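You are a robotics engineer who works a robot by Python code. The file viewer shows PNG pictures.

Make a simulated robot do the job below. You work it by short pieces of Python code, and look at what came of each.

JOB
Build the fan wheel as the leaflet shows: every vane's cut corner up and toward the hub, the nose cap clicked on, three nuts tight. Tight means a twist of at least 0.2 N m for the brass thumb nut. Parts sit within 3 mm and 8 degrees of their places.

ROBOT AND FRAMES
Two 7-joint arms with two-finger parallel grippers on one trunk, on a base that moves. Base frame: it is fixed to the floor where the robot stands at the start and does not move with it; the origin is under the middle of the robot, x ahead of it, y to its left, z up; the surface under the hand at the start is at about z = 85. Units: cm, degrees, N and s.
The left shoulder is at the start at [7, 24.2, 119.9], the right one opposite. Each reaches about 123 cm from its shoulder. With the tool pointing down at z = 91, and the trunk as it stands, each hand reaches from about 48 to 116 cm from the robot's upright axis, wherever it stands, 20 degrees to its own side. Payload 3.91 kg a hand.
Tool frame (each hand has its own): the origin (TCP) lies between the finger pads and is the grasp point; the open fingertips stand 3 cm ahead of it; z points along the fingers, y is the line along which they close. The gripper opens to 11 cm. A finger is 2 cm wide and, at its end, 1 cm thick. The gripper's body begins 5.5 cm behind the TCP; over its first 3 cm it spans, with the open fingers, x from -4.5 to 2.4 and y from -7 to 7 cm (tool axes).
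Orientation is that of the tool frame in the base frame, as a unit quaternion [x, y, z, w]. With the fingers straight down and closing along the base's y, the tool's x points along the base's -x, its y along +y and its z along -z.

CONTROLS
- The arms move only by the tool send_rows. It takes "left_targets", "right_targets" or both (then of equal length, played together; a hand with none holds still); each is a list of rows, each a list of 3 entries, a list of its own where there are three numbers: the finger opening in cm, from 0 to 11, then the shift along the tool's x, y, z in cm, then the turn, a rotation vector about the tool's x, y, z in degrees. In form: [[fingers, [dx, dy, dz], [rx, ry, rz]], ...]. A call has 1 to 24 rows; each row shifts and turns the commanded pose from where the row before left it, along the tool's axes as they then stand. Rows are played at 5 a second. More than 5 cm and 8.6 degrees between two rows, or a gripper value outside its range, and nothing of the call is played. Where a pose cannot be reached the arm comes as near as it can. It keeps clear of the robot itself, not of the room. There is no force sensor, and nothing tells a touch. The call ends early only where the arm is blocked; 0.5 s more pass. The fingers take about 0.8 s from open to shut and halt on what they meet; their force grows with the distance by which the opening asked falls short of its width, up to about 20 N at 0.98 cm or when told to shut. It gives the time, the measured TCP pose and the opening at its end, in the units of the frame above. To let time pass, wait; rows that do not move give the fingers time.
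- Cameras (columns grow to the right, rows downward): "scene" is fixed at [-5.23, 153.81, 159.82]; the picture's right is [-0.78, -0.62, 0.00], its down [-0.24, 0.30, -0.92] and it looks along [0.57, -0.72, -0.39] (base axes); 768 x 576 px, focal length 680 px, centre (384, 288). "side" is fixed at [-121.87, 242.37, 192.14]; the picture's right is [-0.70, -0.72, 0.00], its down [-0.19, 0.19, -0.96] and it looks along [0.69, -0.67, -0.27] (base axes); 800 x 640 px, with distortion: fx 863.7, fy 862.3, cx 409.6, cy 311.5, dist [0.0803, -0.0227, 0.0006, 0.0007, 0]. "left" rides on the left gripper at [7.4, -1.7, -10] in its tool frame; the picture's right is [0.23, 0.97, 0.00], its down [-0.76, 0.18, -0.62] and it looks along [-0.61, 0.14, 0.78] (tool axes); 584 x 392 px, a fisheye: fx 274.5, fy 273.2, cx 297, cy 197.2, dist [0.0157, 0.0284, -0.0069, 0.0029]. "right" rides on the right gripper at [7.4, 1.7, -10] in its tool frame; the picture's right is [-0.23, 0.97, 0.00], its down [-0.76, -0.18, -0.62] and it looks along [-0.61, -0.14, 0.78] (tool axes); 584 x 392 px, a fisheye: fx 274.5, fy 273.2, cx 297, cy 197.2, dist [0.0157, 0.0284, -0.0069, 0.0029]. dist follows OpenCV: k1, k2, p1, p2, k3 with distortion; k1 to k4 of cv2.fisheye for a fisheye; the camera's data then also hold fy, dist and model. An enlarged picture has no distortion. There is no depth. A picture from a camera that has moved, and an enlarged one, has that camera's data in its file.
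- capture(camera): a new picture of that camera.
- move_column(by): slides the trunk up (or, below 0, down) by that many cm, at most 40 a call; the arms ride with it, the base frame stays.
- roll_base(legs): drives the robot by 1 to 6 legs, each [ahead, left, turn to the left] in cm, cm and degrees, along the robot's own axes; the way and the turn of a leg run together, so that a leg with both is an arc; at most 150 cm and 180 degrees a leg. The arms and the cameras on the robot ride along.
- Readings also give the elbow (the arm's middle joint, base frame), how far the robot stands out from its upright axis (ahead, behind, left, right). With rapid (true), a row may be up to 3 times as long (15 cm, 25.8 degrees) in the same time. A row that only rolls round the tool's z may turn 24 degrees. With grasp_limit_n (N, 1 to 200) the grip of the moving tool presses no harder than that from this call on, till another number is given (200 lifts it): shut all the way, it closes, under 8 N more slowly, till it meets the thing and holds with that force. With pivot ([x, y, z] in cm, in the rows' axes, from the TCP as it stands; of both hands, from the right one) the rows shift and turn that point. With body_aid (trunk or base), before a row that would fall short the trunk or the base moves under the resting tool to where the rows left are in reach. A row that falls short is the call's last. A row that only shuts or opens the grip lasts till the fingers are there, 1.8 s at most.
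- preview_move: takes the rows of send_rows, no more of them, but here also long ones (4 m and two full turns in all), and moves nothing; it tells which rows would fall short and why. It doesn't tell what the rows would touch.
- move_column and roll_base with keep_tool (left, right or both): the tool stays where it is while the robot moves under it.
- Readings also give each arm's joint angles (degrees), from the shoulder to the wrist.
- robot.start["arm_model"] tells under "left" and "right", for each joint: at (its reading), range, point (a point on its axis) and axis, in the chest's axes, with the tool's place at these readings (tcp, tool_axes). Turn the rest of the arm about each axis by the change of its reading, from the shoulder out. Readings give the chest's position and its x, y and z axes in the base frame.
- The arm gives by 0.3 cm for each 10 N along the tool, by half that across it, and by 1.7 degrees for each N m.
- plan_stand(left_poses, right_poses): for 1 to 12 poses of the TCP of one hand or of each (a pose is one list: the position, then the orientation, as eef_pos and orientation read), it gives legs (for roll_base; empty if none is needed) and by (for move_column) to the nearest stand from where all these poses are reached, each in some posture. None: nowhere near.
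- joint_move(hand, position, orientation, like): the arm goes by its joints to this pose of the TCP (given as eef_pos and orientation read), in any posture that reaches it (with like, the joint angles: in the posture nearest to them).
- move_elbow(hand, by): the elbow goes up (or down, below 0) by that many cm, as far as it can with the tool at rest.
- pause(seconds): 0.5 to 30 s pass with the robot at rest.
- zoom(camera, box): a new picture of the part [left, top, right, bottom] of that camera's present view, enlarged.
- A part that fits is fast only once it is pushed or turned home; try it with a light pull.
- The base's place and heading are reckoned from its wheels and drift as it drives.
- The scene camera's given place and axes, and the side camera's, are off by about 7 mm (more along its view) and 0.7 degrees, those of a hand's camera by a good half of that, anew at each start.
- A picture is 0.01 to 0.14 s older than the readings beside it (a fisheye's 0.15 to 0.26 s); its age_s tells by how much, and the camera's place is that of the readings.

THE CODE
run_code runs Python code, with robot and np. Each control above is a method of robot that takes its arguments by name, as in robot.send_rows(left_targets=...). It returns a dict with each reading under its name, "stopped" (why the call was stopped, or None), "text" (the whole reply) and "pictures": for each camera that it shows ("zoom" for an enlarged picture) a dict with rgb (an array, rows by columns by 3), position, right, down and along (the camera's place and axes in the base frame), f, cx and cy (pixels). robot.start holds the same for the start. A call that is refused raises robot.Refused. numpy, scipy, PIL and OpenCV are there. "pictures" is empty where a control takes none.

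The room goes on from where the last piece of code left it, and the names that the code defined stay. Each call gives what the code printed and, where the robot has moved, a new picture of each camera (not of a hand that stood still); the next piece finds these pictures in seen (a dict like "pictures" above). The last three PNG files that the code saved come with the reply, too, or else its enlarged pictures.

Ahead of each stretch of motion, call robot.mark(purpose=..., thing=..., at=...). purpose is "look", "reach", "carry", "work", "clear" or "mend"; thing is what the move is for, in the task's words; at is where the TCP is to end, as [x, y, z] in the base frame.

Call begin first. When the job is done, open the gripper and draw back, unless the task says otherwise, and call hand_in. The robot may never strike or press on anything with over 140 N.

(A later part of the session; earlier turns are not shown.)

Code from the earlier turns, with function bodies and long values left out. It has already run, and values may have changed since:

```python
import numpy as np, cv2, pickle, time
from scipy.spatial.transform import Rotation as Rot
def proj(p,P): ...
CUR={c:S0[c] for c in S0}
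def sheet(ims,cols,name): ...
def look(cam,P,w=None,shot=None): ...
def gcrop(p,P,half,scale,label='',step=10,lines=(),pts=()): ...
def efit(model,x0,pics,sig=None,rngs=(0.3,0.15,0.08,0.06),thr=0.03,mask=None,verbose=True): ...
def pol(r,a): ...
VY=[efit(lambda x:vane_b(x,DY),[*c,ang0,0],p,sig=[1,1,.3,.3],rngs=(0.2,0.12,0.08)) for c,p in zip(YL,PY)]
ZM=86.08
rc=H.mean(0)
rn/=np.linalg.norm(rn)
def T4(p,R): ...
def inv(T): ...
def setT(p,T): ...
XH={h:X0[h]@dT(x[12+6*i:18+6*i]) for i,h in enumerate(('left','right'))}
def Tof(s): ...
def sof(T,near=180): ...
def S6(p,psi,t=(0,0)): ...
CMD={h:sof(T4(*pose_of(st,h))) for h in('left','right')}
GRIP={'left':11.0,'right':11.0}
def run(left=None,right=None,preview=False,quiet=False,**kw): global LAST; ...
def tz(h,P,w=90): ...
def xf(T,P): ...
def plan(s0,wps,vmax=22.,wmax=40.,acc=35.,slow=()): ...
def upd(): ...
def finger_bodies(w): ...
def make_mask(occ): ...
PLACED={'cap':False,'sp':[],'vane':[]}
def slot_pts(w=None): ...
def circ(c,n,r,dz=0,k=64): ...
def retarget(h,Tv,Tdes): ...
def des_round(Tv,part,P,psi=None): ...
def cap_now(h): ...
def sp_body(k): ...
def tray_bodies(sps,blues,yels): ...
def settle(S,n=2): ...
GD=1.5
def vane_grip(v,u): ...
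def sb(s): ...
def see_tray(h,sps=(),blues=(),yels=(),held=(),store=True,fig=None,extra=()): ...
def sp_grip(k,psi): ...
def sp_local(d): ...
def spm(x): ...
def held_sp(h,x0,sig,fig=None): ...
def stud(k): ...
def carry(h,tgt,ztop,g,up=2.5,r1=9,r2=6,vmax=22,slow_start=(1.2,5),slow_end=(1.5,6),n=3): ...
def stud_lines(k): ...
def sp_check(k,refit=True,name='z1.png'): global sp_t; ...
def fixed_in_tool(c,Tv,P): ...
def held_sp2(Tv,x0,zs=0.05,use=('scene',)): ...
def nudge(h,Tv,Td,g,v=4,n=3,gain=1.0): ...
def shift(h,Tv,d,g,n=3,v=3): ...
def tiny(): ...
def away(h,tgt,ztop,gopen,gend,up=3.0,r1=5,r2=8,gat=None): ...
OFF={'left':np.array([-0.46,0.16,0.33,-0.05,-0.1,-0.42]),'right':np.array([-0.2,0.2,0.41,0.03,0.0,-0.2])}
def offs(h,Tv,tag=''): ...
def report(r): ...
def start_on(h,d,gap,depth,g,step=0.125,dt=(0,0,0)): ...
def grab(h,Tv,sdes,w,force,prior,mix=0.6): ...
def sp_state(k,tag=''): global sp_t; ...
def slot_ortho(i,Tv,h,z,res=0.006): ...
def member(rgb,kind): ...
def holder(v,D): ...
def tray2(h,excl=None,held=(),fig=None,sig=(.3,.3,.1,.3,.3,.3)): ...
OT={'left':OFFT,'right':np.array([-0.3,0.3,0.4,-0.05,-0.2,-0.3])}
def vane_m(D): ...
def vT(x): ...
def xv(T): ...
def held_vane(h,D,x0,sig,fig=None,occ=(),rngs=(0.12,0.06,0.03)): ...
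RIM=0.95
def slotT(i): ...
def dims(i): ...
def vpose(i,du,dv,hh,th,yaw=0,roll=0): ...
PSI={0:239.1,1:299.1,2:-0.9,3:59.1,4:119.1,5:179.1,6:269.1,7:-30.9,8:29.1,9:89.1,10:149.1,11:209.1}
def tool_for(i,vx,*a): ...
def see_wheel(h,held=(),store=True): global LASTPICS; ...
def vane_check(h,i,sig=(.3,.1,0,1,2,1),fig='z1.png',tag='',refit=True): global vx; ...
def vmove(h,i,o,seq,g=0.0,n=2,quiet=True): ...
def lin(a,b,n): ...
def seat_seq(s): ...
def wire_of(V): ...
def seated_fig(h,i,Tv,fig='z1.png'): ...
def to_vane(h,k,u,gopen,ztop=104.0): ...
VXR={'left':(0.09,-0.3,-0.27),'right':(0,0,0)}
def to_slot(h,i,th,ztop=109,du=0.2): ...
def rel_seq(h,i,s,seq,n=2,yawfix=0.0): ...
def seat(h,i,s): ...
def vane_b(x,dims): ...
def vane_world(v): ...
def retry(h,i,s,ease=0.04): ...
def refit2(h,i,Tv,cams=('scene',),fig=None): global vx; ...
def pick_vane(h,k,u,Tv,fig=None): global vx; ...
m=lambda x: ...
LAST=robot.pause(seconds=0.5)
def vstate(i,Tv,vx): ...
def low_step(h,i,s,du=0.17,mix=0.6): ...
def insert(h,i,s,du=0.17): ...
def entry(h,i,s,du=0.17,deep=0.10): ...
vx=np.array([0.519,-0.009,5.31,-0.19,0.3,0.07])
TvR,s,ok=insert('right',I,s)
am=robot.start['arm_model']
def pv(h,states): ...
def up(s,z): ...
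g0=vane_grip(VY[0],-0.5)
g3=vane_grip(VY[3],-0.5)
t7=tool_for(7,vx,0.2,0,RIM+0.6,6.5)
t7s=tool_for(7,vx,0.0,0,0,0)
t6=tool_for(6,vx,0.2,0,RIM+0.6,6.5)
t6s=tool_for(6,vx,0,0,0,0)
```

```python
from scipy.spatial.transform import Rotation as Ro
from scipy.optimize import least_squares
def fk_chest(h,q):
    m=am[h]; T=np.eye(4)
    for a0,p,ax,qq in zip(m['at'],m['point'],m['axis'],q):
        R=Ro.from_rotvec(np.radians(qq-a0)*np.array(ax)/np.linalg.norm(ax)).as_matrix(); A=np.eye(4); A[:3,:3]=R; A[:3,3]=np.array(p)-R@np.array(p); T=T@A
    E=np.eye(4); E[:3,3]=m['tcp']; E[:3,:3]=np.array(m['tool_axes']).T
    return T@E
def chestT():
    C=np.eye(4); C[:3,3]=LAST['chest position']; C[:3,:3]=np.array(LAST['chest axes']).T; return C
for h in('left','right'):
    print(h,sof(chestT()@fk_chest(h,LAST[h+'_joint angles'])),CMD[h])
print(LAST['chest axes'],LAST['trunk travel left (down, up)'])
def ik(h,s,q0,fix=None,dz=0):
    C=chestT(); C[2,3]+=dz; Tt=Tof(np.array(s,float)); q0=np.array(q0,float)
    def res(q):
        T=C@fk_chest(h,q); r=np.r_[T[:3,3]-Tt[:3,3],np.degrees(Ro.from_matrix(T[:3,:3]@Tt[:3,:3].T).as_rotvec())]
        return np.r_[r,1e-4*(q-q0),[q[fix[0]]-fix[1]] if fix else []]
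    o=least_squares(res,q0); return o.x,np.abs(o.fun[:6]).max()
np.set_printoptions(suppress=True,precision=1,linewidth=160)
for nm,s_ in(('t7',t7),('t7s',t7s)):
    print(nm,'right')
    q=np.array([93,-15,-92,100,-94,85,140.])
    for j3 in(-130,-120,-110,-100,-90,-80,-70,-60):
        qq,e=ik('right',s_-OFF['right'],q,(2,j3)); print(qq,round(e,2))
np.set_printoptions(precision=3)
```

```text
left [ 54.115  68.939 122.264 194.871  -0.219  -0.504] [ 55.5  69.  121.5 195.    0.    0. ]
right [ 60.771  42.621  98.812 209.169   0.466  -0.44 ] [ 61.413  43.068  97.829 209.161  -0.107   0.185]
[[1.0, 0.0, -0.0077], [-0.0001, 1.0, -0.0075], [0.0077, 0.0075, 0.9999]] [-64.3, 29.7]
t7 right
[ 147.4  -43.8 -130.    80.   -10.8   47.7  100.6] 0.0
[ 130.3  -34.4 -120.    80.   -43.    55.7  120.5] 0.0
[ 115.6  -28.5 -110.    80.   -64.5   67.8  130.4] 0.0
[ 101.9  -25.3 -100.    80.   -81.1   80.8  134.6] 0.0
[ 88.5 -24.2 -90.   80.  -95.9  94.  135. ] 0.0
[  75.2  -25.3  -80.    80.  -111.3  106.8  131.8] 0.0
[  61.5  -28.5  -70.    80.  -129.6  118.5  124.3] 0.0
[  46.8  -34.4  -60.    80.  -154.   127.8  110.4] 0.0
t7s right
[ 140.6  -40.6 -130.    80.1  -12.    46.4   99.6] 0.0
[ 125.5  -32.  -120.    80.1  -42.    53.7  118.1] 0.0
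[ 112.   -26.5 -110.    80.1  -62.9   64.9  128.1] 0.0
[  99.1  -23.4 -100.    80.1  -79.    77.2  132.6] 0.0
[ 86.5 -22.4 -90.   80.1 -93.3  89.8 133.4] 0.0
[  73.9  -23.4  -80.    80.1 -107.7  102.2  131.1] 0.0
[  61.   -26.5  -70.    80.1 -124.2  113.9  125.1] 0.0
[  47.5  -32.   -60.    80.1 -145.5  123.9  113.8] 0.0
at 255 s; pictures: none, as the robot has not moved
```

```python
np.set_printoptions(suppress=True,precision=1,linewidth=160)
def elbow_of(h,q):
    m=am[h]; T=np.eye(4)
    for a0,p,ax,qq in list(zip(m['at'],m['point'],m['axis'],q))[:3]:
        R=Ro.from_rotvec(np.radians(qq-a0)*np.array(ax)/np.linalg.norm(ax)).as_matrix(); A=np.eye(4); A[:3,:3]=R; A[:3,3]=np.array(p)-R@np.array(p); T=T@A
    return xf(chestT()@T,np.array(m['point'][3],float))
print(elbow_of('left',LAST['left_joint angles']),LAST['left_elbow'])
corr=np.array([-1.2,0,0.8,0,0,0])
for nm,s_ in(('t7',t7),('t7s',t7s),('g0',g0),('t6',t6)):
    print(nm,'left',s_)
    q=np.array([41.3, 93.3, -19.0, 130, 99.1, -110.1, s_[3]-135])
    for j3 in(-5,-15,-25,-35,-50,-65,-80,-95):
        qq,e=ik('left',s_-OFF['left']+corr,q,(2,j3)); q=qq; print(qq,round(e,2),elbow_of('left',qq))
np.set_printoptions(precision=3)
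```

```text
[  8.3  78.8 123.1] [8.46, 78.31, 123.46]
t7 left [ 47.7  50.4 100.  -31.   -2.8  -5.5]
[  -0.2  100.6   -5.7  133.4   92.2  -74.7 -168.1] 3.72 [ 10.7  78.  129. ]
[  -0.2  117.9  -15.9  134.6   99.2  -55.1 -172.4] 1.86 [ 10.6  73.1 143.7]
[ -11.9  146.   -25.   135.6  125.1  -23.8 -194.2] 0.0 [ 19.3  56.4 161.8]
[ -27.9  172.5  -35.   135.6  227.1  -20.5 -290. ] 0.0 [ 34.6  34.1 165.2]
[ -46.2  192.7  -50.   135.6  257.4  -46.9 -314.4] 0.0 [ 47.2  15.7 154.8]
[ -63.1  203.   -65.   135.6  265.8  -67.  -317.9] 0.0 [ 53.2   6.8 141.4]
[ -79.4  207.7  -80.   135.6  271.2  -83.6 -318.4] 0.0 [ 55.8   2.8 128.1]
[ -95.7  208.3  -95.   135.6  276.1  -98.9 -317.4] 0.0 [ 56.1   2.3 115.1]
t7s left [ 48.   50.2  98.4 -31.    0.5   0.1]
[  -2.4   99.9   -5.3  132.9   91.8  -79.4 -168.5] 1.97 [ 11.   78.1 128.2]
[  -2.4  116.5  -15.1  134.    98.2  -60.6 -172.2] 0.27 [ 11.5  73.6 142.5]
[ -21.7  157.2  -25.   134.2  145.5  -19.3 -210.1] 0.0 [ 28.3  47.3 164. ]
[ -33.9  177.9  -35.   134.2  226.2  -22.6 -286. ] 0.0 [ 39.6  29.  162.7]
[ -50.4  196.1  -50.   134.2  254.5  -45.8 -308.9] 0.0 [ 49.1  12.6 151.4]
[ -66.3  205.6  -65.   134.2  263.4  -64.3 -313.3] 0.0 [ 53.6   4.5 138.4]
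[ -82.   210.   -80.   134.2  268.9  -79.9 -314.4] 0.0 [ 55.2   0.9 125.8]
[ -97.6  210.6  -95.   134.2  273.7  -94.3 -314.1] 0.0 [ 55.    0.3 113.6]
g0 left [ 51.4  21.   91.5 108.2   0.    0. ]
[  14.9   -1.6   -5.   137.5   -1.4 -153.   -67.8] 0.0 [24.5 22.7 68.3]
[  18.3   17.3  -15.   137.5   38.5 -146.1  -28.9] 0.0 [26.7 39.7 71.3]
[  24.    31.7  -25.   137.5   56.6 -133.8  -11.7] 0.0 [29.1 51.6 78.1]
[  31.2   41.7  -35.   137.5   65.  -123.    -4. ] 0.0 [31.2 58.9 85.3]
[  43.4   50.9  -50.   137.5   71.5 -110.7    1.5] 0.0 [33.6 64.8 94.7]
[  56.4   55.9  -65.   137.5   75.2 -101.2    4.4] 0.0 [ 35.4  67.5 102.4]
[ 69.7  58.2 -80.  137.5  77.8 -93.3   6.4] 0.0 [ 36.9  68.7 109.1]
[ 83.2  58.5 -95.  137.5  80.  -85.9   7.8] 0.0 [ 38.1  68.9 115.4]
t6 left [ 56.7  51.  100.  269.   -6.2  -0.3]
[-14.3 121.   -5.  122.9 113.1 -54.8 116.1] 0.0 [ 17.4  71.3 145.2]
[-20.1 143.1 -15.  122.9 138.9 -35.   96.1] 0.0 [ 25.   58.1 158.3]
[-28.3 163.3 -25.  122.9 187.  -27.8  53.1] 0.0 [ 34.2  42.  163.1]
[-37.3 178.8 -35.  122.9 224.2 -36.4  20.1] 0.0 [ 42.1  28.1 160.7]
[-51.5 194.3 -50.  122.9 247.2 -55.1   2.5] 0.0 [ 50.   14.3 150.9]
[-65.9 203.1 -65.  122.9 258.  -71.8  -3.3] 0.0 [ 54.2   6.7 139.1]
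[-80.5 207.2 -80.  122.9 265.3 -86.4  -5.5] 0.0 [ 56.1   3.2 127.3]
[ -95.1  207.8  -95.   122.9  271.7 -100.3   -5.8] 0.0 [ 56.4   2.7 115.6]
at 255 s; pictures: none, as the robot has not moved
```

```python
np.set_printoptions(suppress=True,precision=1,linewidth=160)
for nm,s_ in(('t7',t7),('t7s',t7s),('t6',t6)):
    print(nm,'left',s_)
    q=np.array([80, 90, -80.0, 130, 85, -95, s_[3]-135])
    for j1 in(30,45,60,75,90,105,120,135):
        qq,e=ik('left',s_-OFF['left']+corr,q*[0,1,1,1,1,1,1]+[j1,0,0,0,0,0,0],(0,j1)); print(qq,round(e,2),elbow_of('left',qq))
np.set_printoptions(precision=3)
```

```text
t7 left [ 47.7  50.4 100.  -31.   -2.8  -5.5]
[  30.   103.5  -37.   135.6   92.6  -71.9 -172.9] 0.0 [  4.3  77.9 129.9]
[  45.   100.2  -49.4  135.6   91.   -76.7 -172.8] 0.0 [  3.9  78.5 125.9]
[  60.    98.5  -62.7  135.6   90.   -79.8 -172.8] 0.0 [  3.7  78.7 123.2]
[  75.    97.7  -76.4  135.6   89.3  -82.2 -172.8] 0.0 [  3.6  78.8 121.2]
[  90.    97.5  -90.2  135.6   88.6  -84.3 -172.8] 0.0 [  3.6  78.8 119.3]
[ 105.    97.7 -104.1  135.6   87.9  -86.5 -172.9] 0.0 [  3.6  78.8 117.5]
[ 120.    98.6 -117.8  135.6   87.2  -88.9 -173. ] 0.0 [  3.7  78.7 115.5]
[ 135.   100.3 -131.1  135.6   86.2  -92.1 -173.2] 0.0 [  3.8  78.4 112.8]
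t7s left [ 48.   50.2  98.4 -31.    0.5   0.1]
[  30.    97.3  -35.9  134.2   90.2  -82.5 -170.8] 0.0 [  7.2  78.7 124.9]
[  45.    95.5  -49.5  134.2   89.4  -85.2 -170.8] 0.0 [  7.   78.8 122.7]
[  60.    94.6  -63.6  134.2   88.8  -86.8 -170.8] 0.0 [  6.9  78.9 121.3]
[  75.    94.2  -77.9  134.2   88.4  -88.1 -170.9] 0.0 [  6.8  78.9 120.2]
[  90.    94.1  -92.3  134.2   88.   -89.3 -170.9] 0.0 [  6.8  78.9 119.2]
[ 105.    94.3 -106.7  134.2   87.6  -90.5 -170.9] 0.0 [  6.8  78.9 118.2]
[ 120.    94.8 -121.   134.2   87.1  -91.9 -171. ] 0.0 [  6.7  78.9 117. ]
[ 135.    95.9 -135.   134.2   86.5  -93.8 -171.1] 0.0 [  6.7  78.8 115.4]
t6 left [ 56.7  51.  100.  269.   -6.2  -0.3]
[ 30.   84.7 -27.4 122.9  92.4 -91.5 124.6] 0.0 [ 13.2  78.4 115.2]
[ 45.   86.3 -43.6 122.9  93.4 -89.4 124.5] 0.0 [ 13.1  78.5 117. ]
[ 60.   87.  -59.3 122.9  93.9 -88.2 124.4] 0.0 [ 13.1  78.6 118. ]
[ 75.   87.4 -74.8 122.9  94.3 -87.3 124.4] 0.0 [ 13.1  78.6 118.7]
[ 90.   87.4 -90.2 122.9  94.6 -86.6 124.3] 0.0 [ 13.1  78.6 119.3]
[ 105.    87.3 -105.6  122.9   95.   -85.9  124.3] 0.0 [ 13.1  78.6 120. ]
[ 120.    87.  -121.1  122.9   95.4  -85.   124.2] 0.0 [ 13.1  78.6 120.7]
[ 135.    86.3 -136.8  122.9   95.9  -83.8  124.1] 0.0 [ 13.1  78.5 121.7]
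at 255 s; pictures: none, as the robot has not moved
```

```python
LEAN=[0.0]
def vane_grip(v,u):
    s=S6([*(v[:2]+pol(u,v[2])),ZM+3.94-GD+3.0],v[2])
    if LEAN[0]:
        T=Tof(s)@T4([0,0,2.3],Rot.from_euler('y',-LEAN[0],degrees=True).as_matrix())@T4([0,0,-2.3],np.eye(3)); s=sof(T,v[2])
    return s
LEAN[0]=13.0
g3=vane_grip(VY[3],-0.5); vxl=xv(inv(Tof(g3))@vane_world(VY[3])); print(g3,vxl,GD)
t7=tool_for(7,vxl,0.2,0,RIM+0.6,6.5); t7s=tool_for(7,vxl,0,0,0,0); print(t7,t7s,PSI)
O=OFF['right']
pv('right',[up(CMD['right'],106),up(g3,106),g3-O,up(g3,109),up(t7,109)-O,t7-O,t7s-O])
np.set_printoptions(precision=1)
for s_ in(up(t7,109),t7,t7s): print(ik('right',s_-O+[-.6,-.45,1,0,0,0],[88,-20,-90,80,-95,90,135],(2,-90)))
np.set_printoptions(precision=3)
```

```text
[ 58.378  23.856  91.461 108.25  -12.346  -4.071] [ 1.182  0.     5.198  0.    13.     0.   ] 1.5
[ 48.123  50.165 100.095 -30.913   3.339   5.577] [ 48.477  49.952  98.411 -30.913   6.679  11.153] {0: 239.1, 1: 299.1, 2: -0.9, 3: 59.1, 4: 119.1, 5: 179.1, 6: 269.1, 7: -30.9, 8: 29.1, 9: 89.1, 10: 149.1, 11: 209.1}
right every row is in reach
(array([101.8, -20.4, -90. ,  80.4, -73.3,  83. , 131.1]), np.float64(4.802826083505352e-07))
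(array([ 90. , -20.6, -90. ,  81.2, -85. ,  85.1, 132.5]), np.float64(1.688325141913083e-07))
(array([ 87.4, -18.9, -90. ,  81.1, -82.5,  81.5, 130.2]), np.float64(1.6767741328749253e-07))
at 255 s; pictures: scene, side
```

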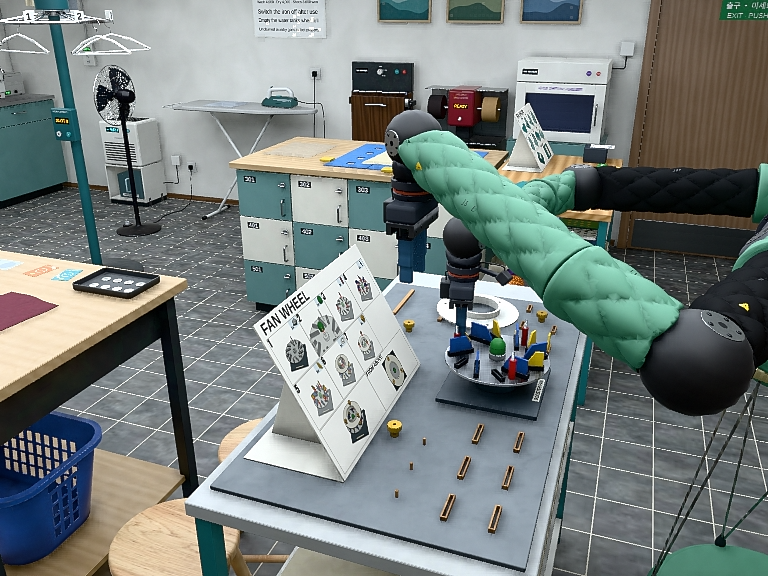

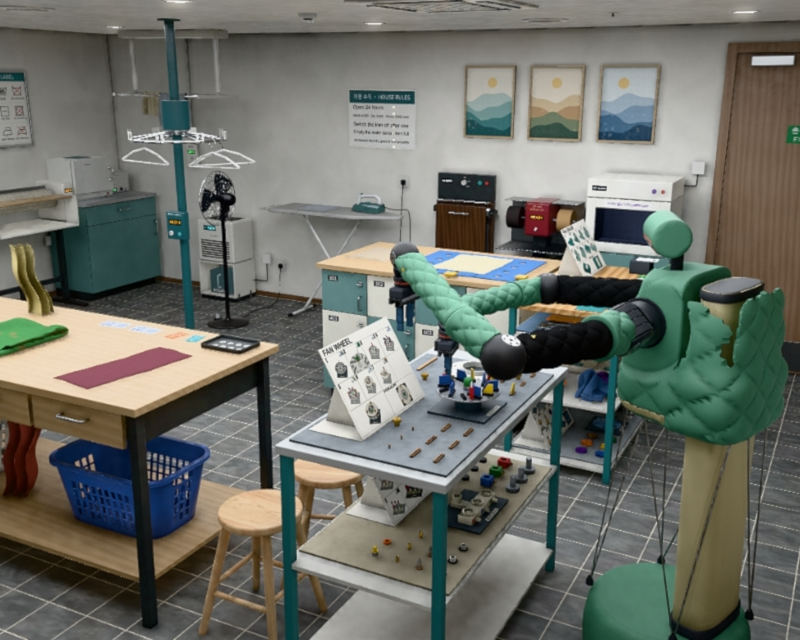

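```python
for c in('scene','side'): CUR[c]=robot.capture(camera=c)['pictures'][c]
Tv=TvR
P=xf(Tv,[5,0,-9])
def grid_lines(Tv,y):
    L=[]
    for x in range(0,14,2): L.append(xf(Tv,np.array([[x,y,-16],[x,y,-2.]])))
    for z in range(-16,-1,2): L.append(xf(Tv,np.array([[0,y,z],[12.,y,z]])))
    return L
q=look('scene',P,128)
a=gcrop(q,P,280,1.5,lines=[]); b=gcrop(q,P,280,1.5,lines=grid_lines(Tv,1.7)+[xf(Tv,np.array([[7.4,1.7,-10],[7.4-6.1*.3,1.7-1.4*.3,-10+7.8*.3]]))])
sheet([a,b],2,'z1.png')
```

```text
at 255 s; pictures: z1.png
```

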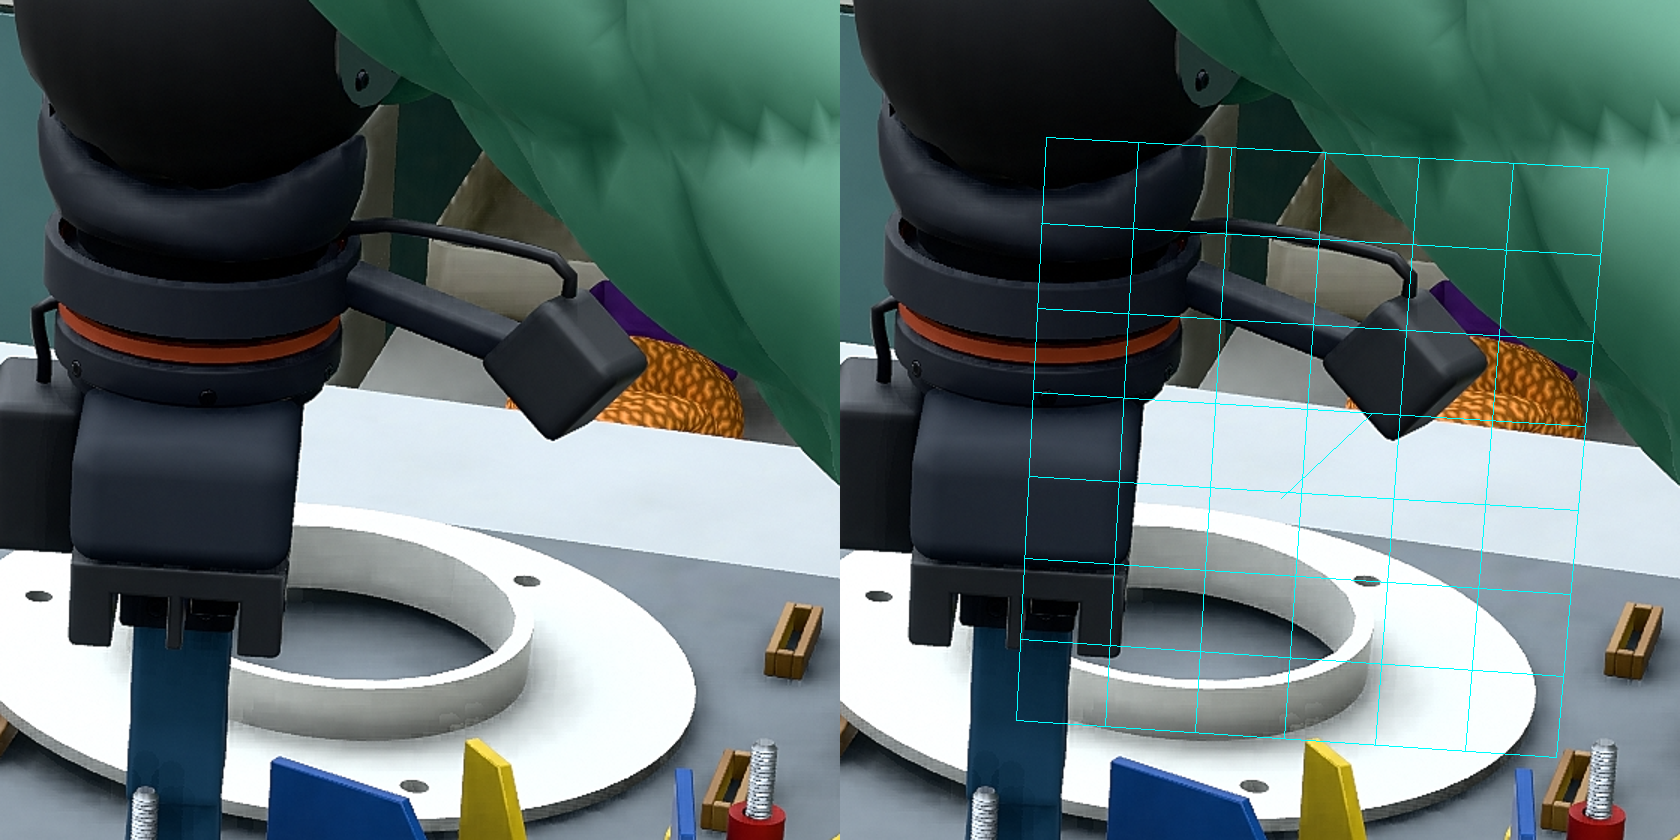

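```python
VXR0=dict(VXR); VXR['right']=(-0.3,13.1,0.1)
TvR=to_vane('right',3,-0.5,0.7,ztop=105.5)
print(xv(inv(TvR)@vane_world(VY[3]))); tiny()
```

```text
24 rows: every row is in reach
24 rows
right meas [ 58.59   23.35   94.54  108.174 -11.998  -3.646] -cmd [-0.088 -0.216  0.179 -0.046  0.248  0.225] w 1.82 J [92.1, 2.1, -98.8, 101.9, -91.8, 93.3, -8.4] elbow [61.23, -22.35, 121.52]
t 260.4 stopped None chest [0.93, 0.83, 119.86]
 locate n 811 med 0.45 inl 0.91 delta [-0.07   0.151  0.016  0.659  0.298  0.138]
[ 1.951 -0.059  8.409 -0.641 12.702 -0.213]
at 260 s; pictures: scene, right, side, z1.png
```

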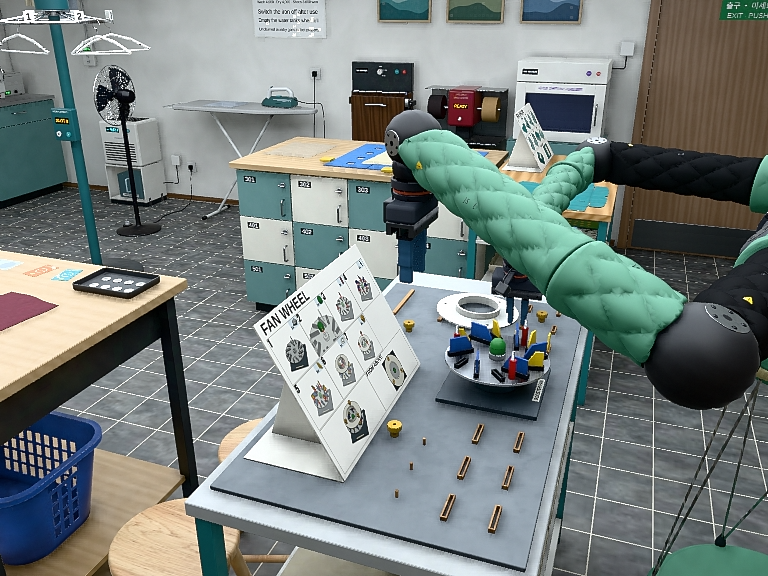

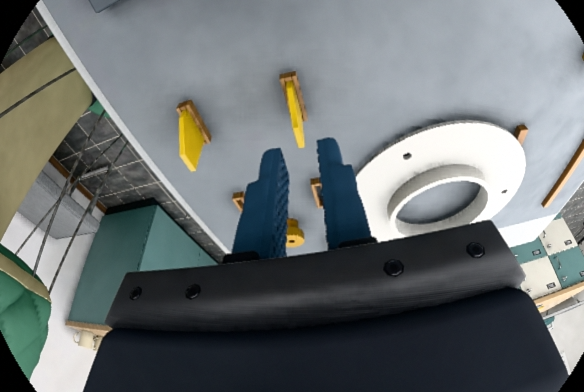

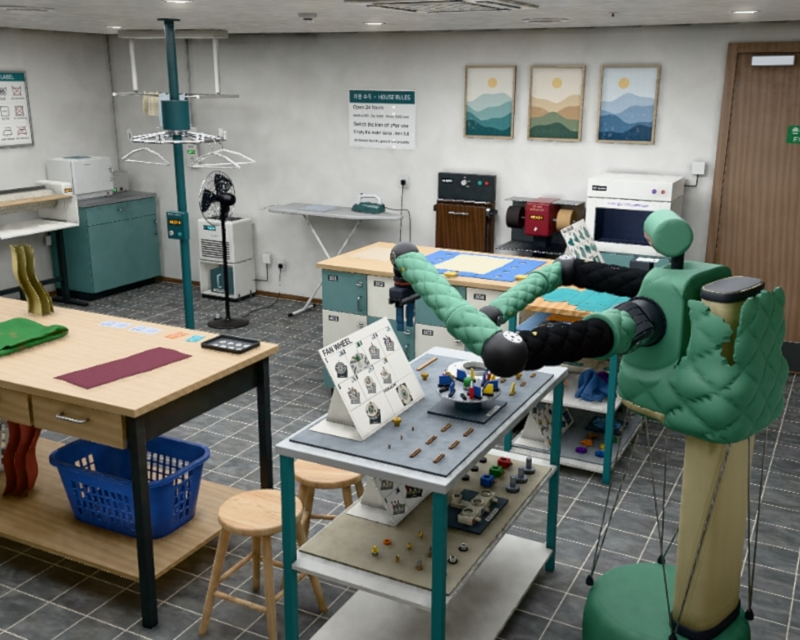

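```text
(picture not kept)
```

```python
pick_vane('right',3,-0.5,TvR,fig='z2.png'); I=7; print(vx)
```

```text
off hover [-0.134  0.269  0.4   -0.184 -0.024  0.525]
corr [-0.099  0.012 -3.3    0.128  0.     0.   ]
6 rows
right meas [ 58.56   23.51   91.16  108.335 -12.268  -3.46 ] -cmd [-0.019 -0.069  0.099 -0.013 -0.022  0.411] w 0.29 J [90.2, 1.6, -100.6, 101.1, -93.7, 91.9, -8.4] elbow [61.34, -22.37, 119.54]
t 262.3 stopped None chest [0.9, 0.82, 119.86]
 locate n 524 med 0.55 inl 0.90 delta [-0.021  0.23   0.061  1.047  0.441  0.342]
 off grip [-0.071  0.33   0.346 -0.431 -0.009  0.941]
from table [ 1.12  -0.049  5.158 -1.018 12.559 -0.332] by command [ 1.14   0.093  5.208 -0.015 13.     0.128]
[ 1.12   0.     5.148 -0.3   13.1    0.1  ]
at 262 s; pictures: scene, right, side, z2.png
```

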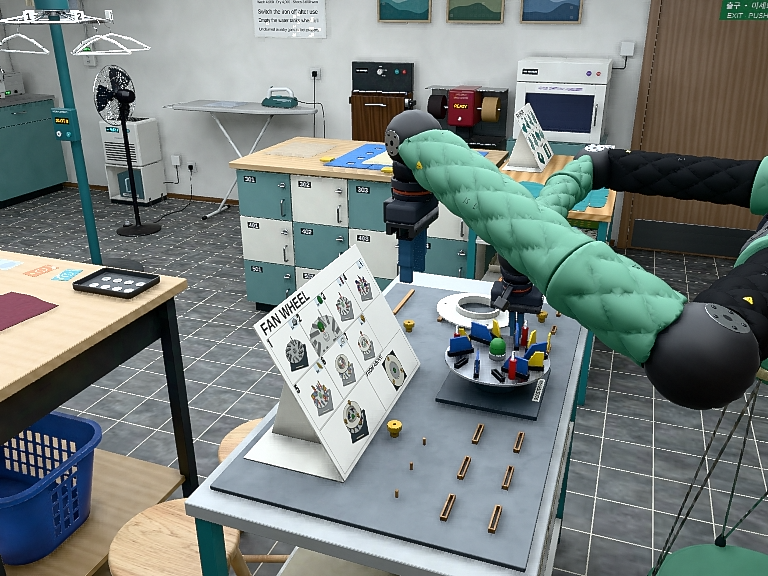

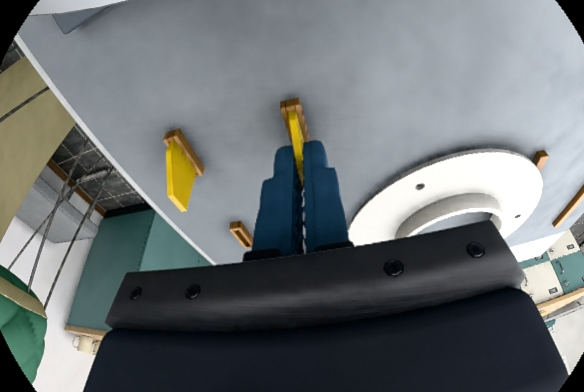

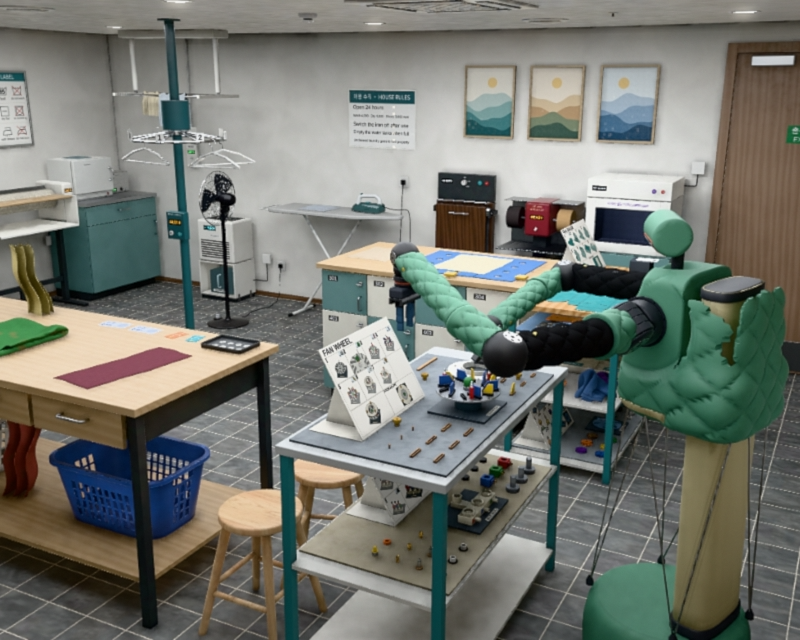

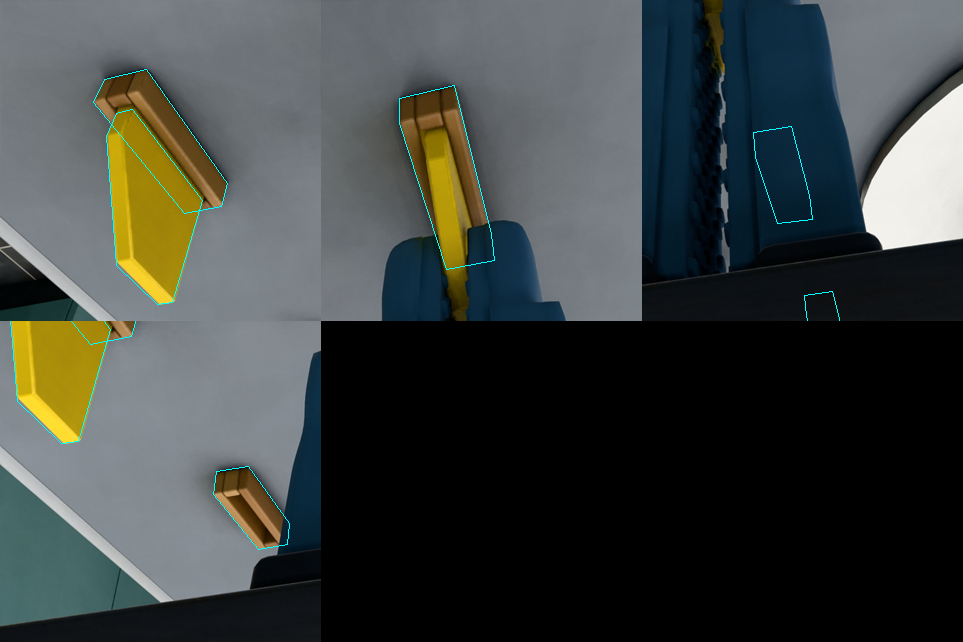

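```python
vx[2]+=0.04
TvR,s=to_slot('right',I,6.5); s=refit2('right',I,TvR,fig='z2.png')
```

```text
32 rows: every row is in reach
32 rows
right meas [ 48.39   49.87   99.93  -31.024   3.987   5.793] -cmd [-0.018 -0.044  0.281 -0.227  0.151  0.028] w 0.3 J [97.5, -20.7, -96.4, 81.8, -77.2, 76.7, 131.8] elbow [56.05, -1.92, 125.78]
t 269.4 stopped None chest [0.91, 0.9, 119.75]
 locate n 1214 med 0.35 inl 0.95 delta [ 0.159 -0.065 -0.002  0.242 -0.36   0.284]
 off slot7 hover [-0.071  0.164  0.475 -0.297  0.193 -0.066]
n [169, 78, 0] med|r| 0.47 inl 0.97
 in hand [ 1.197  0.018  5.188 -0.826 16.939 -0.109]
 outer corner du,dv,h,pitch,yaw,roll [ 0.414  0.09   1.493  9.977 -0.067 -0.324]  inner [0.37  0.061 2.005]
n [169, 70, 22] med|r| 0.51 inl 0.98
 refit [ 1.196  0.026  5.116 -0.657 15.336 -0.318] [ 0.415  0.076  1.605  8.375  0.12  -0.154]
at 269 s; pictures: scene, right, side, z1.png, z2.png
```

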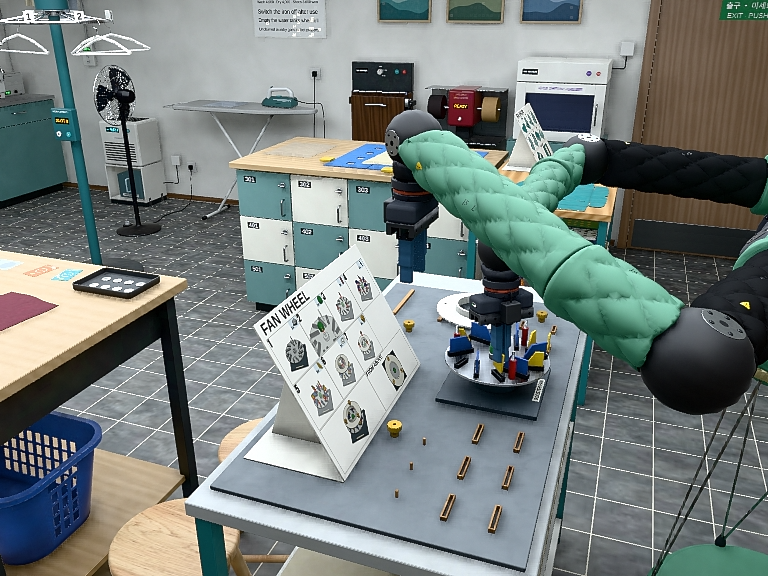

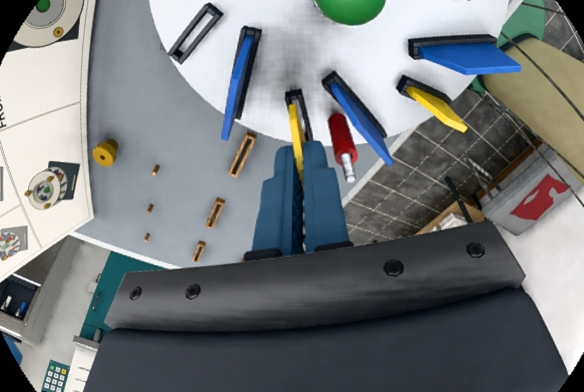

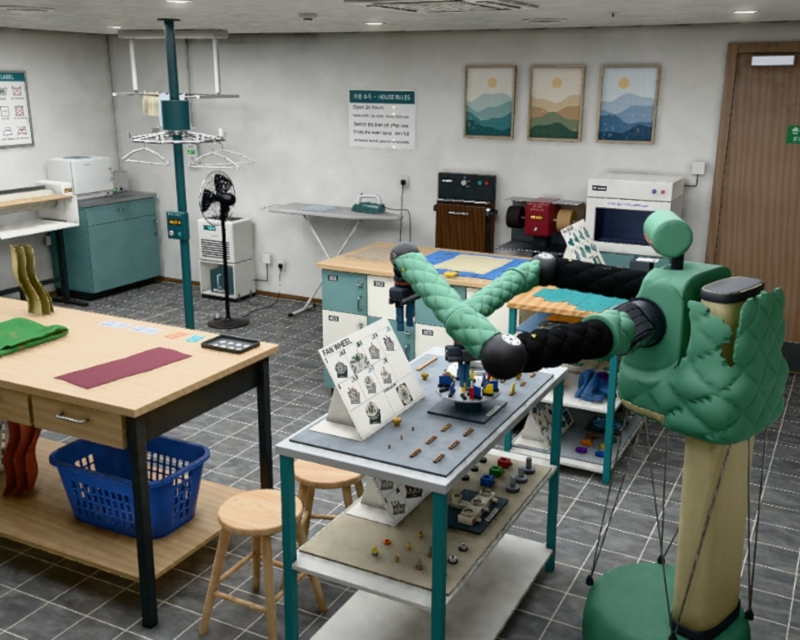

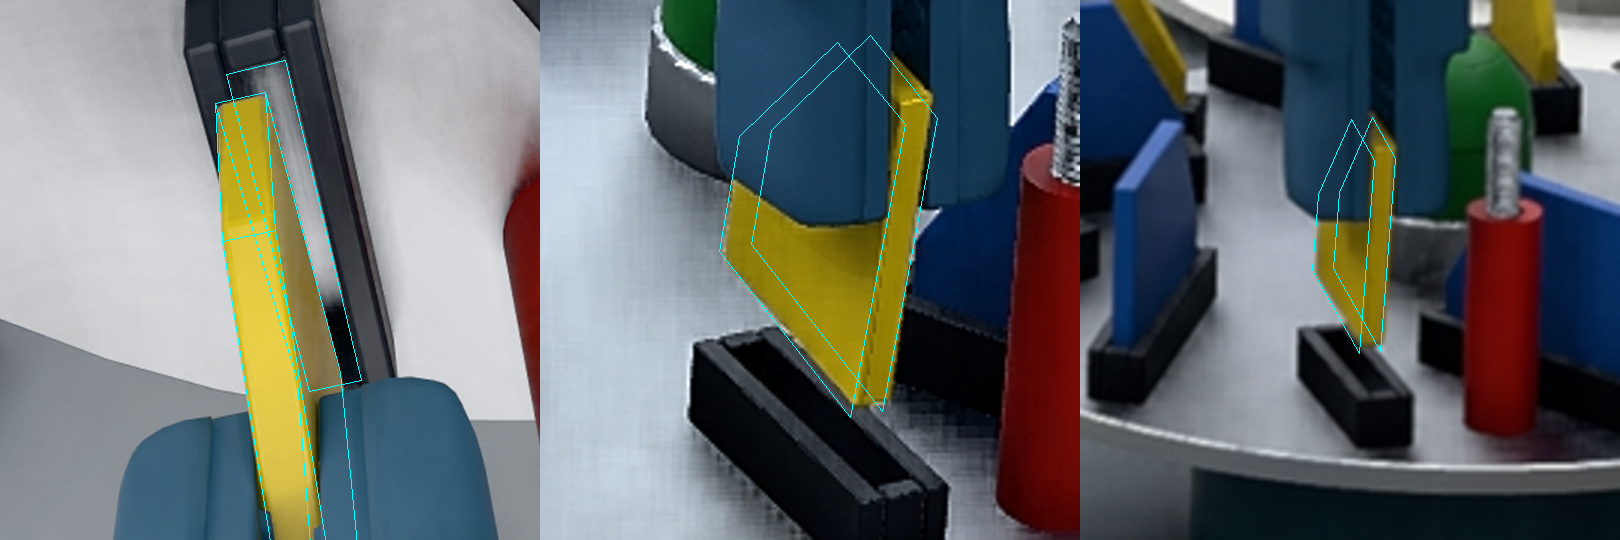

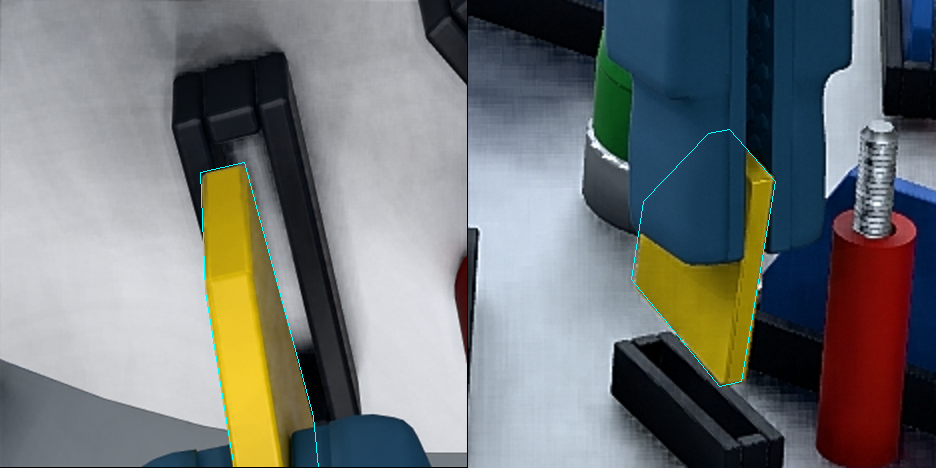

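```python
D=dims(I); T=vT(vx); Tv=TvR
pp=[tz('right',xf(T,P),64) for P in([D[1]/2-0.3,0,0.6],[D[1]/2-1.4,0,3])]+[fixed_in_tool(c,Tv,xf(Tv@T,[0,0,1.5])) for c in('scene','side')]
x0=np.array([1.16,0.01,5.17,-0.5,13.1,0])
x=efit(vane_m(D),x0,pp,sig=[.3,.1,.3,.5,0.5,.5],rngs=(0.2,0.1,0.06,0.04),mask=make_mask(finger_bodies(LAST['right_grip_width'])),thr=0.02); print(x,vstate(I,Tv,x))
V=vane_m(D)(x)[0][0]; wire=[V[[0,1,2,3,4,0]],V[[5,6,7,8,9,5]],V[[1,6]],V[[2,7]],V[[3,8]],V[[4,9]],V[[0,5]]]
sheet([gcrop(pp[0],xf(T,[1,0,1]),200,1.5,lines=wire),gcrop(pp[2],xf(T,[0,0,2]),100,3,lines=wire),gcrop(pp[3],xf(T,[0,0,2]),60,5,lines=wire)],3,'z1.png')
```

```text
n [169, 74, 23, 16] med|r| 0.51 inl 0.98
[ 1.163  0.027  5.121 -0.516 13.192 -0.52 ] (array([ 0.375,  0.071,  1.659,  6.232,  0.312, -0.006]), array([0.358, 0.062, 1.98 ]))
at 269 s; pictures: z1.png
```

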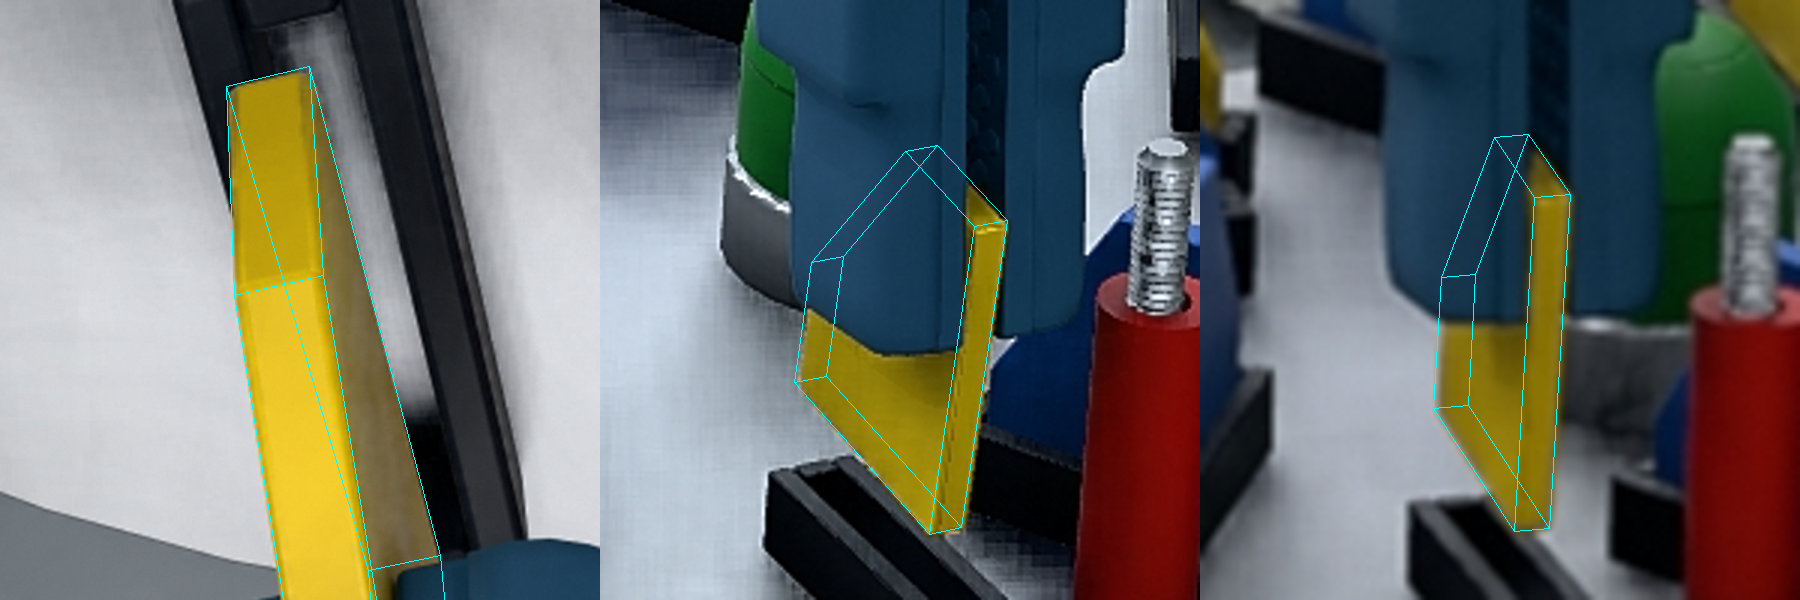

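```python
vx=x.copy(); vx[2]+=0.015; s,_=vstate(I,TvR,vx)
def entry(h,i,s,du=0.17,deep=0.10):
    d0=s[1]; sg=-1 if d0>0 else 1; th=s[3]; m=abs(d0)
    dvs=[d0+sg*min(0.035,m),d0*0.4,sg*0.005,sg*0.035,sg*0.06,sg*0.02,-sg*0.01]
    hs=[RIM-0.03,RIM-0.12,RIM-0.14-deep*0.4,RIM-0.17-deep*0.6,RIM-0.19-deep*0.8,RIM-0.21-deep,RIM-0.23-deep]
    rel_seq(h,i,s,[(du+(s[0]-du)*max(0,1-(k+1)/3),dv,hh,th) for k,(dv,hh) in enumerate(zip(dvs,hs))])
    return vane_check(h,i,tag='in',sig=(.1,.05,0,.3,0.4,.3))
TvR,s,ok=insert('right',I,s); print(ok)
```

```text
locate n 1136 med 0.34 inl 0.96 delta [ 0.169 -0.152  0.024  0.194 -0.338  0.12 ]
 off slot7 low [-0.02   0.236  0.394 -0.131  0.141 -0.06 ]
 outer corner du,dv,h,pitch,yaw,roll [ 0.242  0.108  0.982  6.254  0.33  -0.053]  inner [0.224 0.1   1.304]
 locate n 1118 med 0.37 inl 0.98 delta [ 0.191 -0.108 -0.036  0.178 -0.432  0.102]
 off slot7 in [-0.018  0.183  0.496 -0.111  0.175  0.029]
n [169, 79, 0] med|r| 0.39 inl 0.90
 in hand [ 1.158  0.017  5.136 -0.779 13.159 -0.443]
 outer corner du,dv,h,pitch,yaw,roll [ 0.185 -0.025  0.726  6.126  0.306 -0.33 ]  inner [ 0.168 -0.035  1.04 ]
 locate n 1505 med 0.30 inl 0.98 delta [ 0.141 -0.096 -0.148  0.216  0.044 -0.031]
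 off slot7 seated [-0.045  0.183  0.599  0.007 -0.037 -0.4  ]
 outer corner du,dv,h,pitch,yaw,roll [ 0.021 -0.01   0.011  0.479  0.24  -0.237]  inner [ 0.021 -0.022  0.035]
n [54, 28] med|r| 0.11 inl 1.00
 seated fit [-0.019 -0.014  0.021 -0.118 -0.016 -0.017]
True
at 275 s; pictures: scene, right, side, z1.png
```

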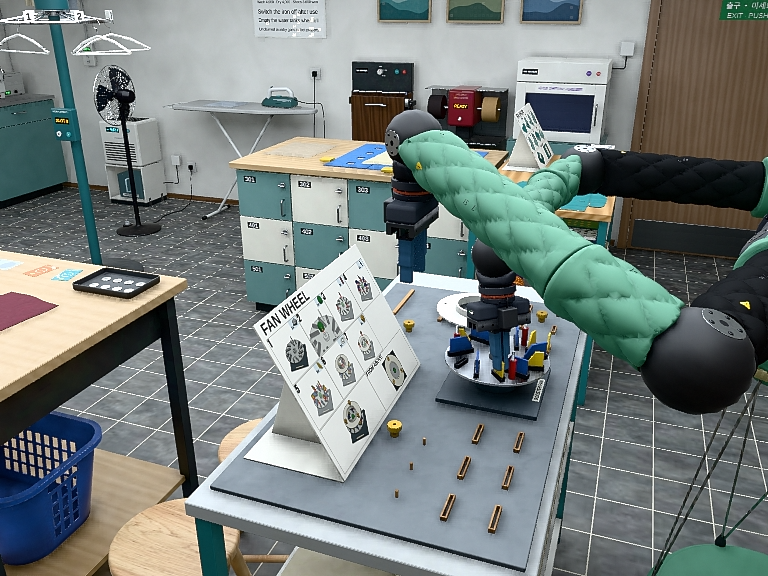

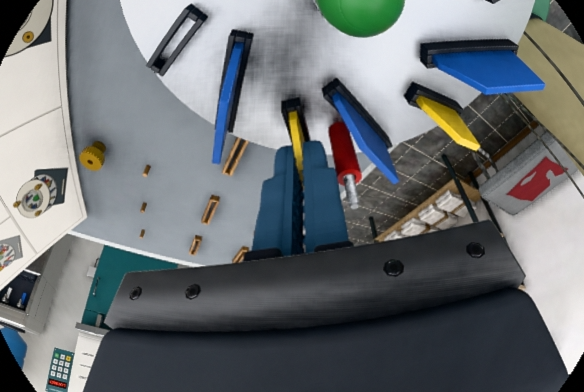

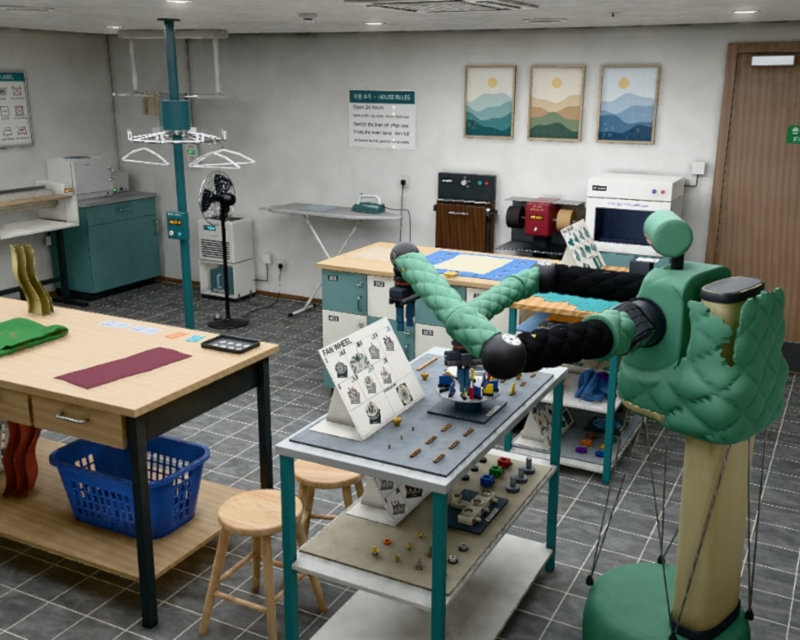

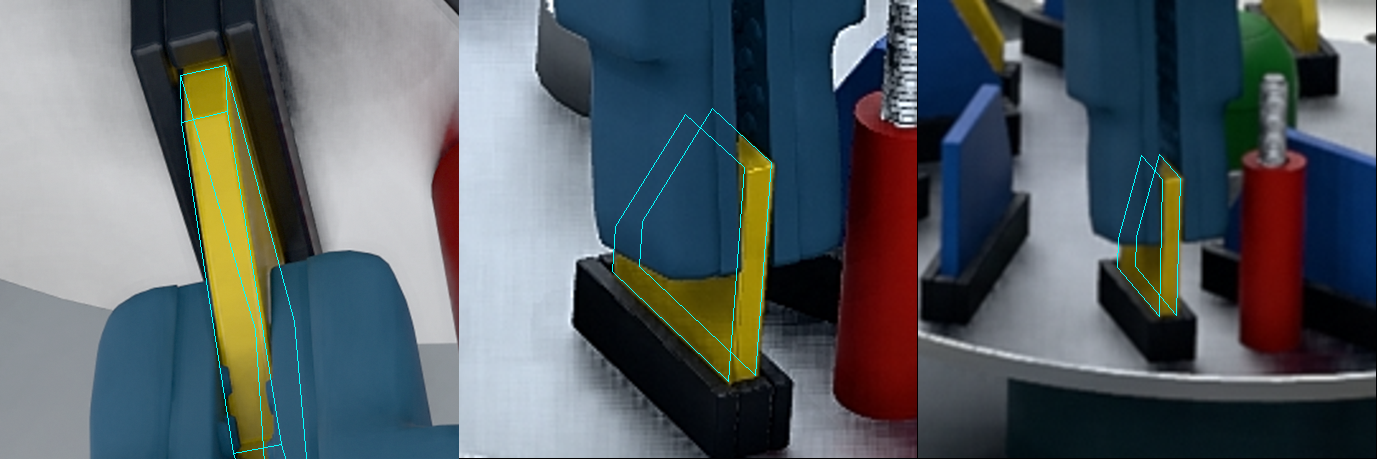

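```python
PLACED['vane'].append(7); LEAN[0]=0.0; VXR.update(VXR0)
cap_now('right'); full=setT(CUR['right'],XH['right'])
for a in(0,10,20,25,30,40):
    P=np.array([[8.5*np.cos(np.radians(a+d)),8.5*np.sin(np.radians(a+d)),2.95] for d in(0,-120,120)])
    print(a,np.round(proj(full,P)).tolist())
print(XH['right'][:3,3],rc,rn)
```

```text
0 [[259.0, -3.0], [212.0, 232.0], [428.0, 195.0]]
10 [[294.0, -8.0], [196.0, 220.0], [415.0, 211.0]]
20 [[329.0, -6.0], [182.0, 205.0], [400.0, 225.0]]
25 [[346.0, -3.0], [175.0, 197.0], [392.0, 231.0]]
30 [[362.0, 3.0], [170.0, 188.0], [383.0, 236.0]]
40 [[391.0, 18.0], [160.0, 168.0], [365.0, 245.0]]
[ 7.56   1.477 -9.889] [74.498 13.724 86.951] [-0.043 -0.016  0.999]
at 275 s; pictures: none, as the robot has not moved
```

```python
rtilt=np.degrees([-rn[1],rn[0]])
ringH=np.r_[rc+rn*8.2,57.5,rtilt]-OT['right']
SR,gR=away('right',ringH,106.0,0.7,6.6,up=3.8,r2=7); SR=settle(SR,1); gR=gR+[gR[-1]]
k0=next(i for i,s_ in enumerate(SR) if s_[2]>104.5)+1; gR=[0.7]*k0+[6.6]*(len(SR)-k0)
tgL=vane_grip(VY[0],-0.5)-OT['left']+[0,0,3.3,0,0,0]
c=CMD['left'].copy(); b=tgL.copy(); b[2]=107
SL=settle(plan(c,[(b,9),(tgL,0)],slow=[(1,0.5,8)]),3)
dl=8; SL=[c]*dl+SL; gL=[GRIP['left']]*(dl+2)+[1.8]*(len(SL)-dl-2)
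n=max(len(SL),len(SR))
for i in range(0,n,2):
    a=SL[min(i,len(SL)-1)]; b=SR[min(i,len(SR)-1)]; print(i,a[:4].round(1),b[:4].round(1),round(np.linalg.norm(a[:2]-b[:2]),1))
r=run(left=(SL,gL),right=(SR,gR),preview=True)
```

```text
0 [ 55.5  69.  121.5 195. ] [ 48.5  49.7  97.8 -31.1] 20.5
2 [ 55.5  69.  121.5 195. ] [ 48.5  49.7  99.8 -31.1] 20.5
4 [ 55.5  69.  121.5 195. ] [ 49.1  48.8 105.  -29. ] 21.1
6 [ 55.5  69.  121.5 195. ] [ 53.5  42.7 106.  -14.1] 26.4
8 [ 55.4  68.3 121.3 193.7] [ 57.9  36.5 106.    1.1] 31.9
10 [ 55.   62.9 119.7 184.1] [ 62.4  30.2 106.   16.2] 33.5
12 [ 54.4  54.6 117.2 169.1] [ 66.8  24.  106.   31.4] 33.0
14 [ 53.7  46.3 114.7 154.1] [ 71.3  17.8 106.   46.6] 33.5
16 [ 53.1  38.  112.2 139.1] [ 74.4  13.4 100.7  57.3] 32.5
18 [ 52.4  29.6 109.7 124.1] [74.4 13.3 95.4 57.5] 27.4
20 [ 51.9  22.6 104.9 111.5] [74.4 13.3 94.7 57.5] 24.4
22 [ 51.8  20.8  97.4 108.2] [74.4 13.3 94.7 57.5] 23.9
24 [ 51.8  20.8  94.5 108.2] [74.4 13.3 94.7 57.5] 23.9
26 [ 51.8  20.8  94.5 108.2] [74.4 13.3 94.7 57.5] 23.9
28 rows: every row is in reach
at 275 s; pictures: scene, side
```

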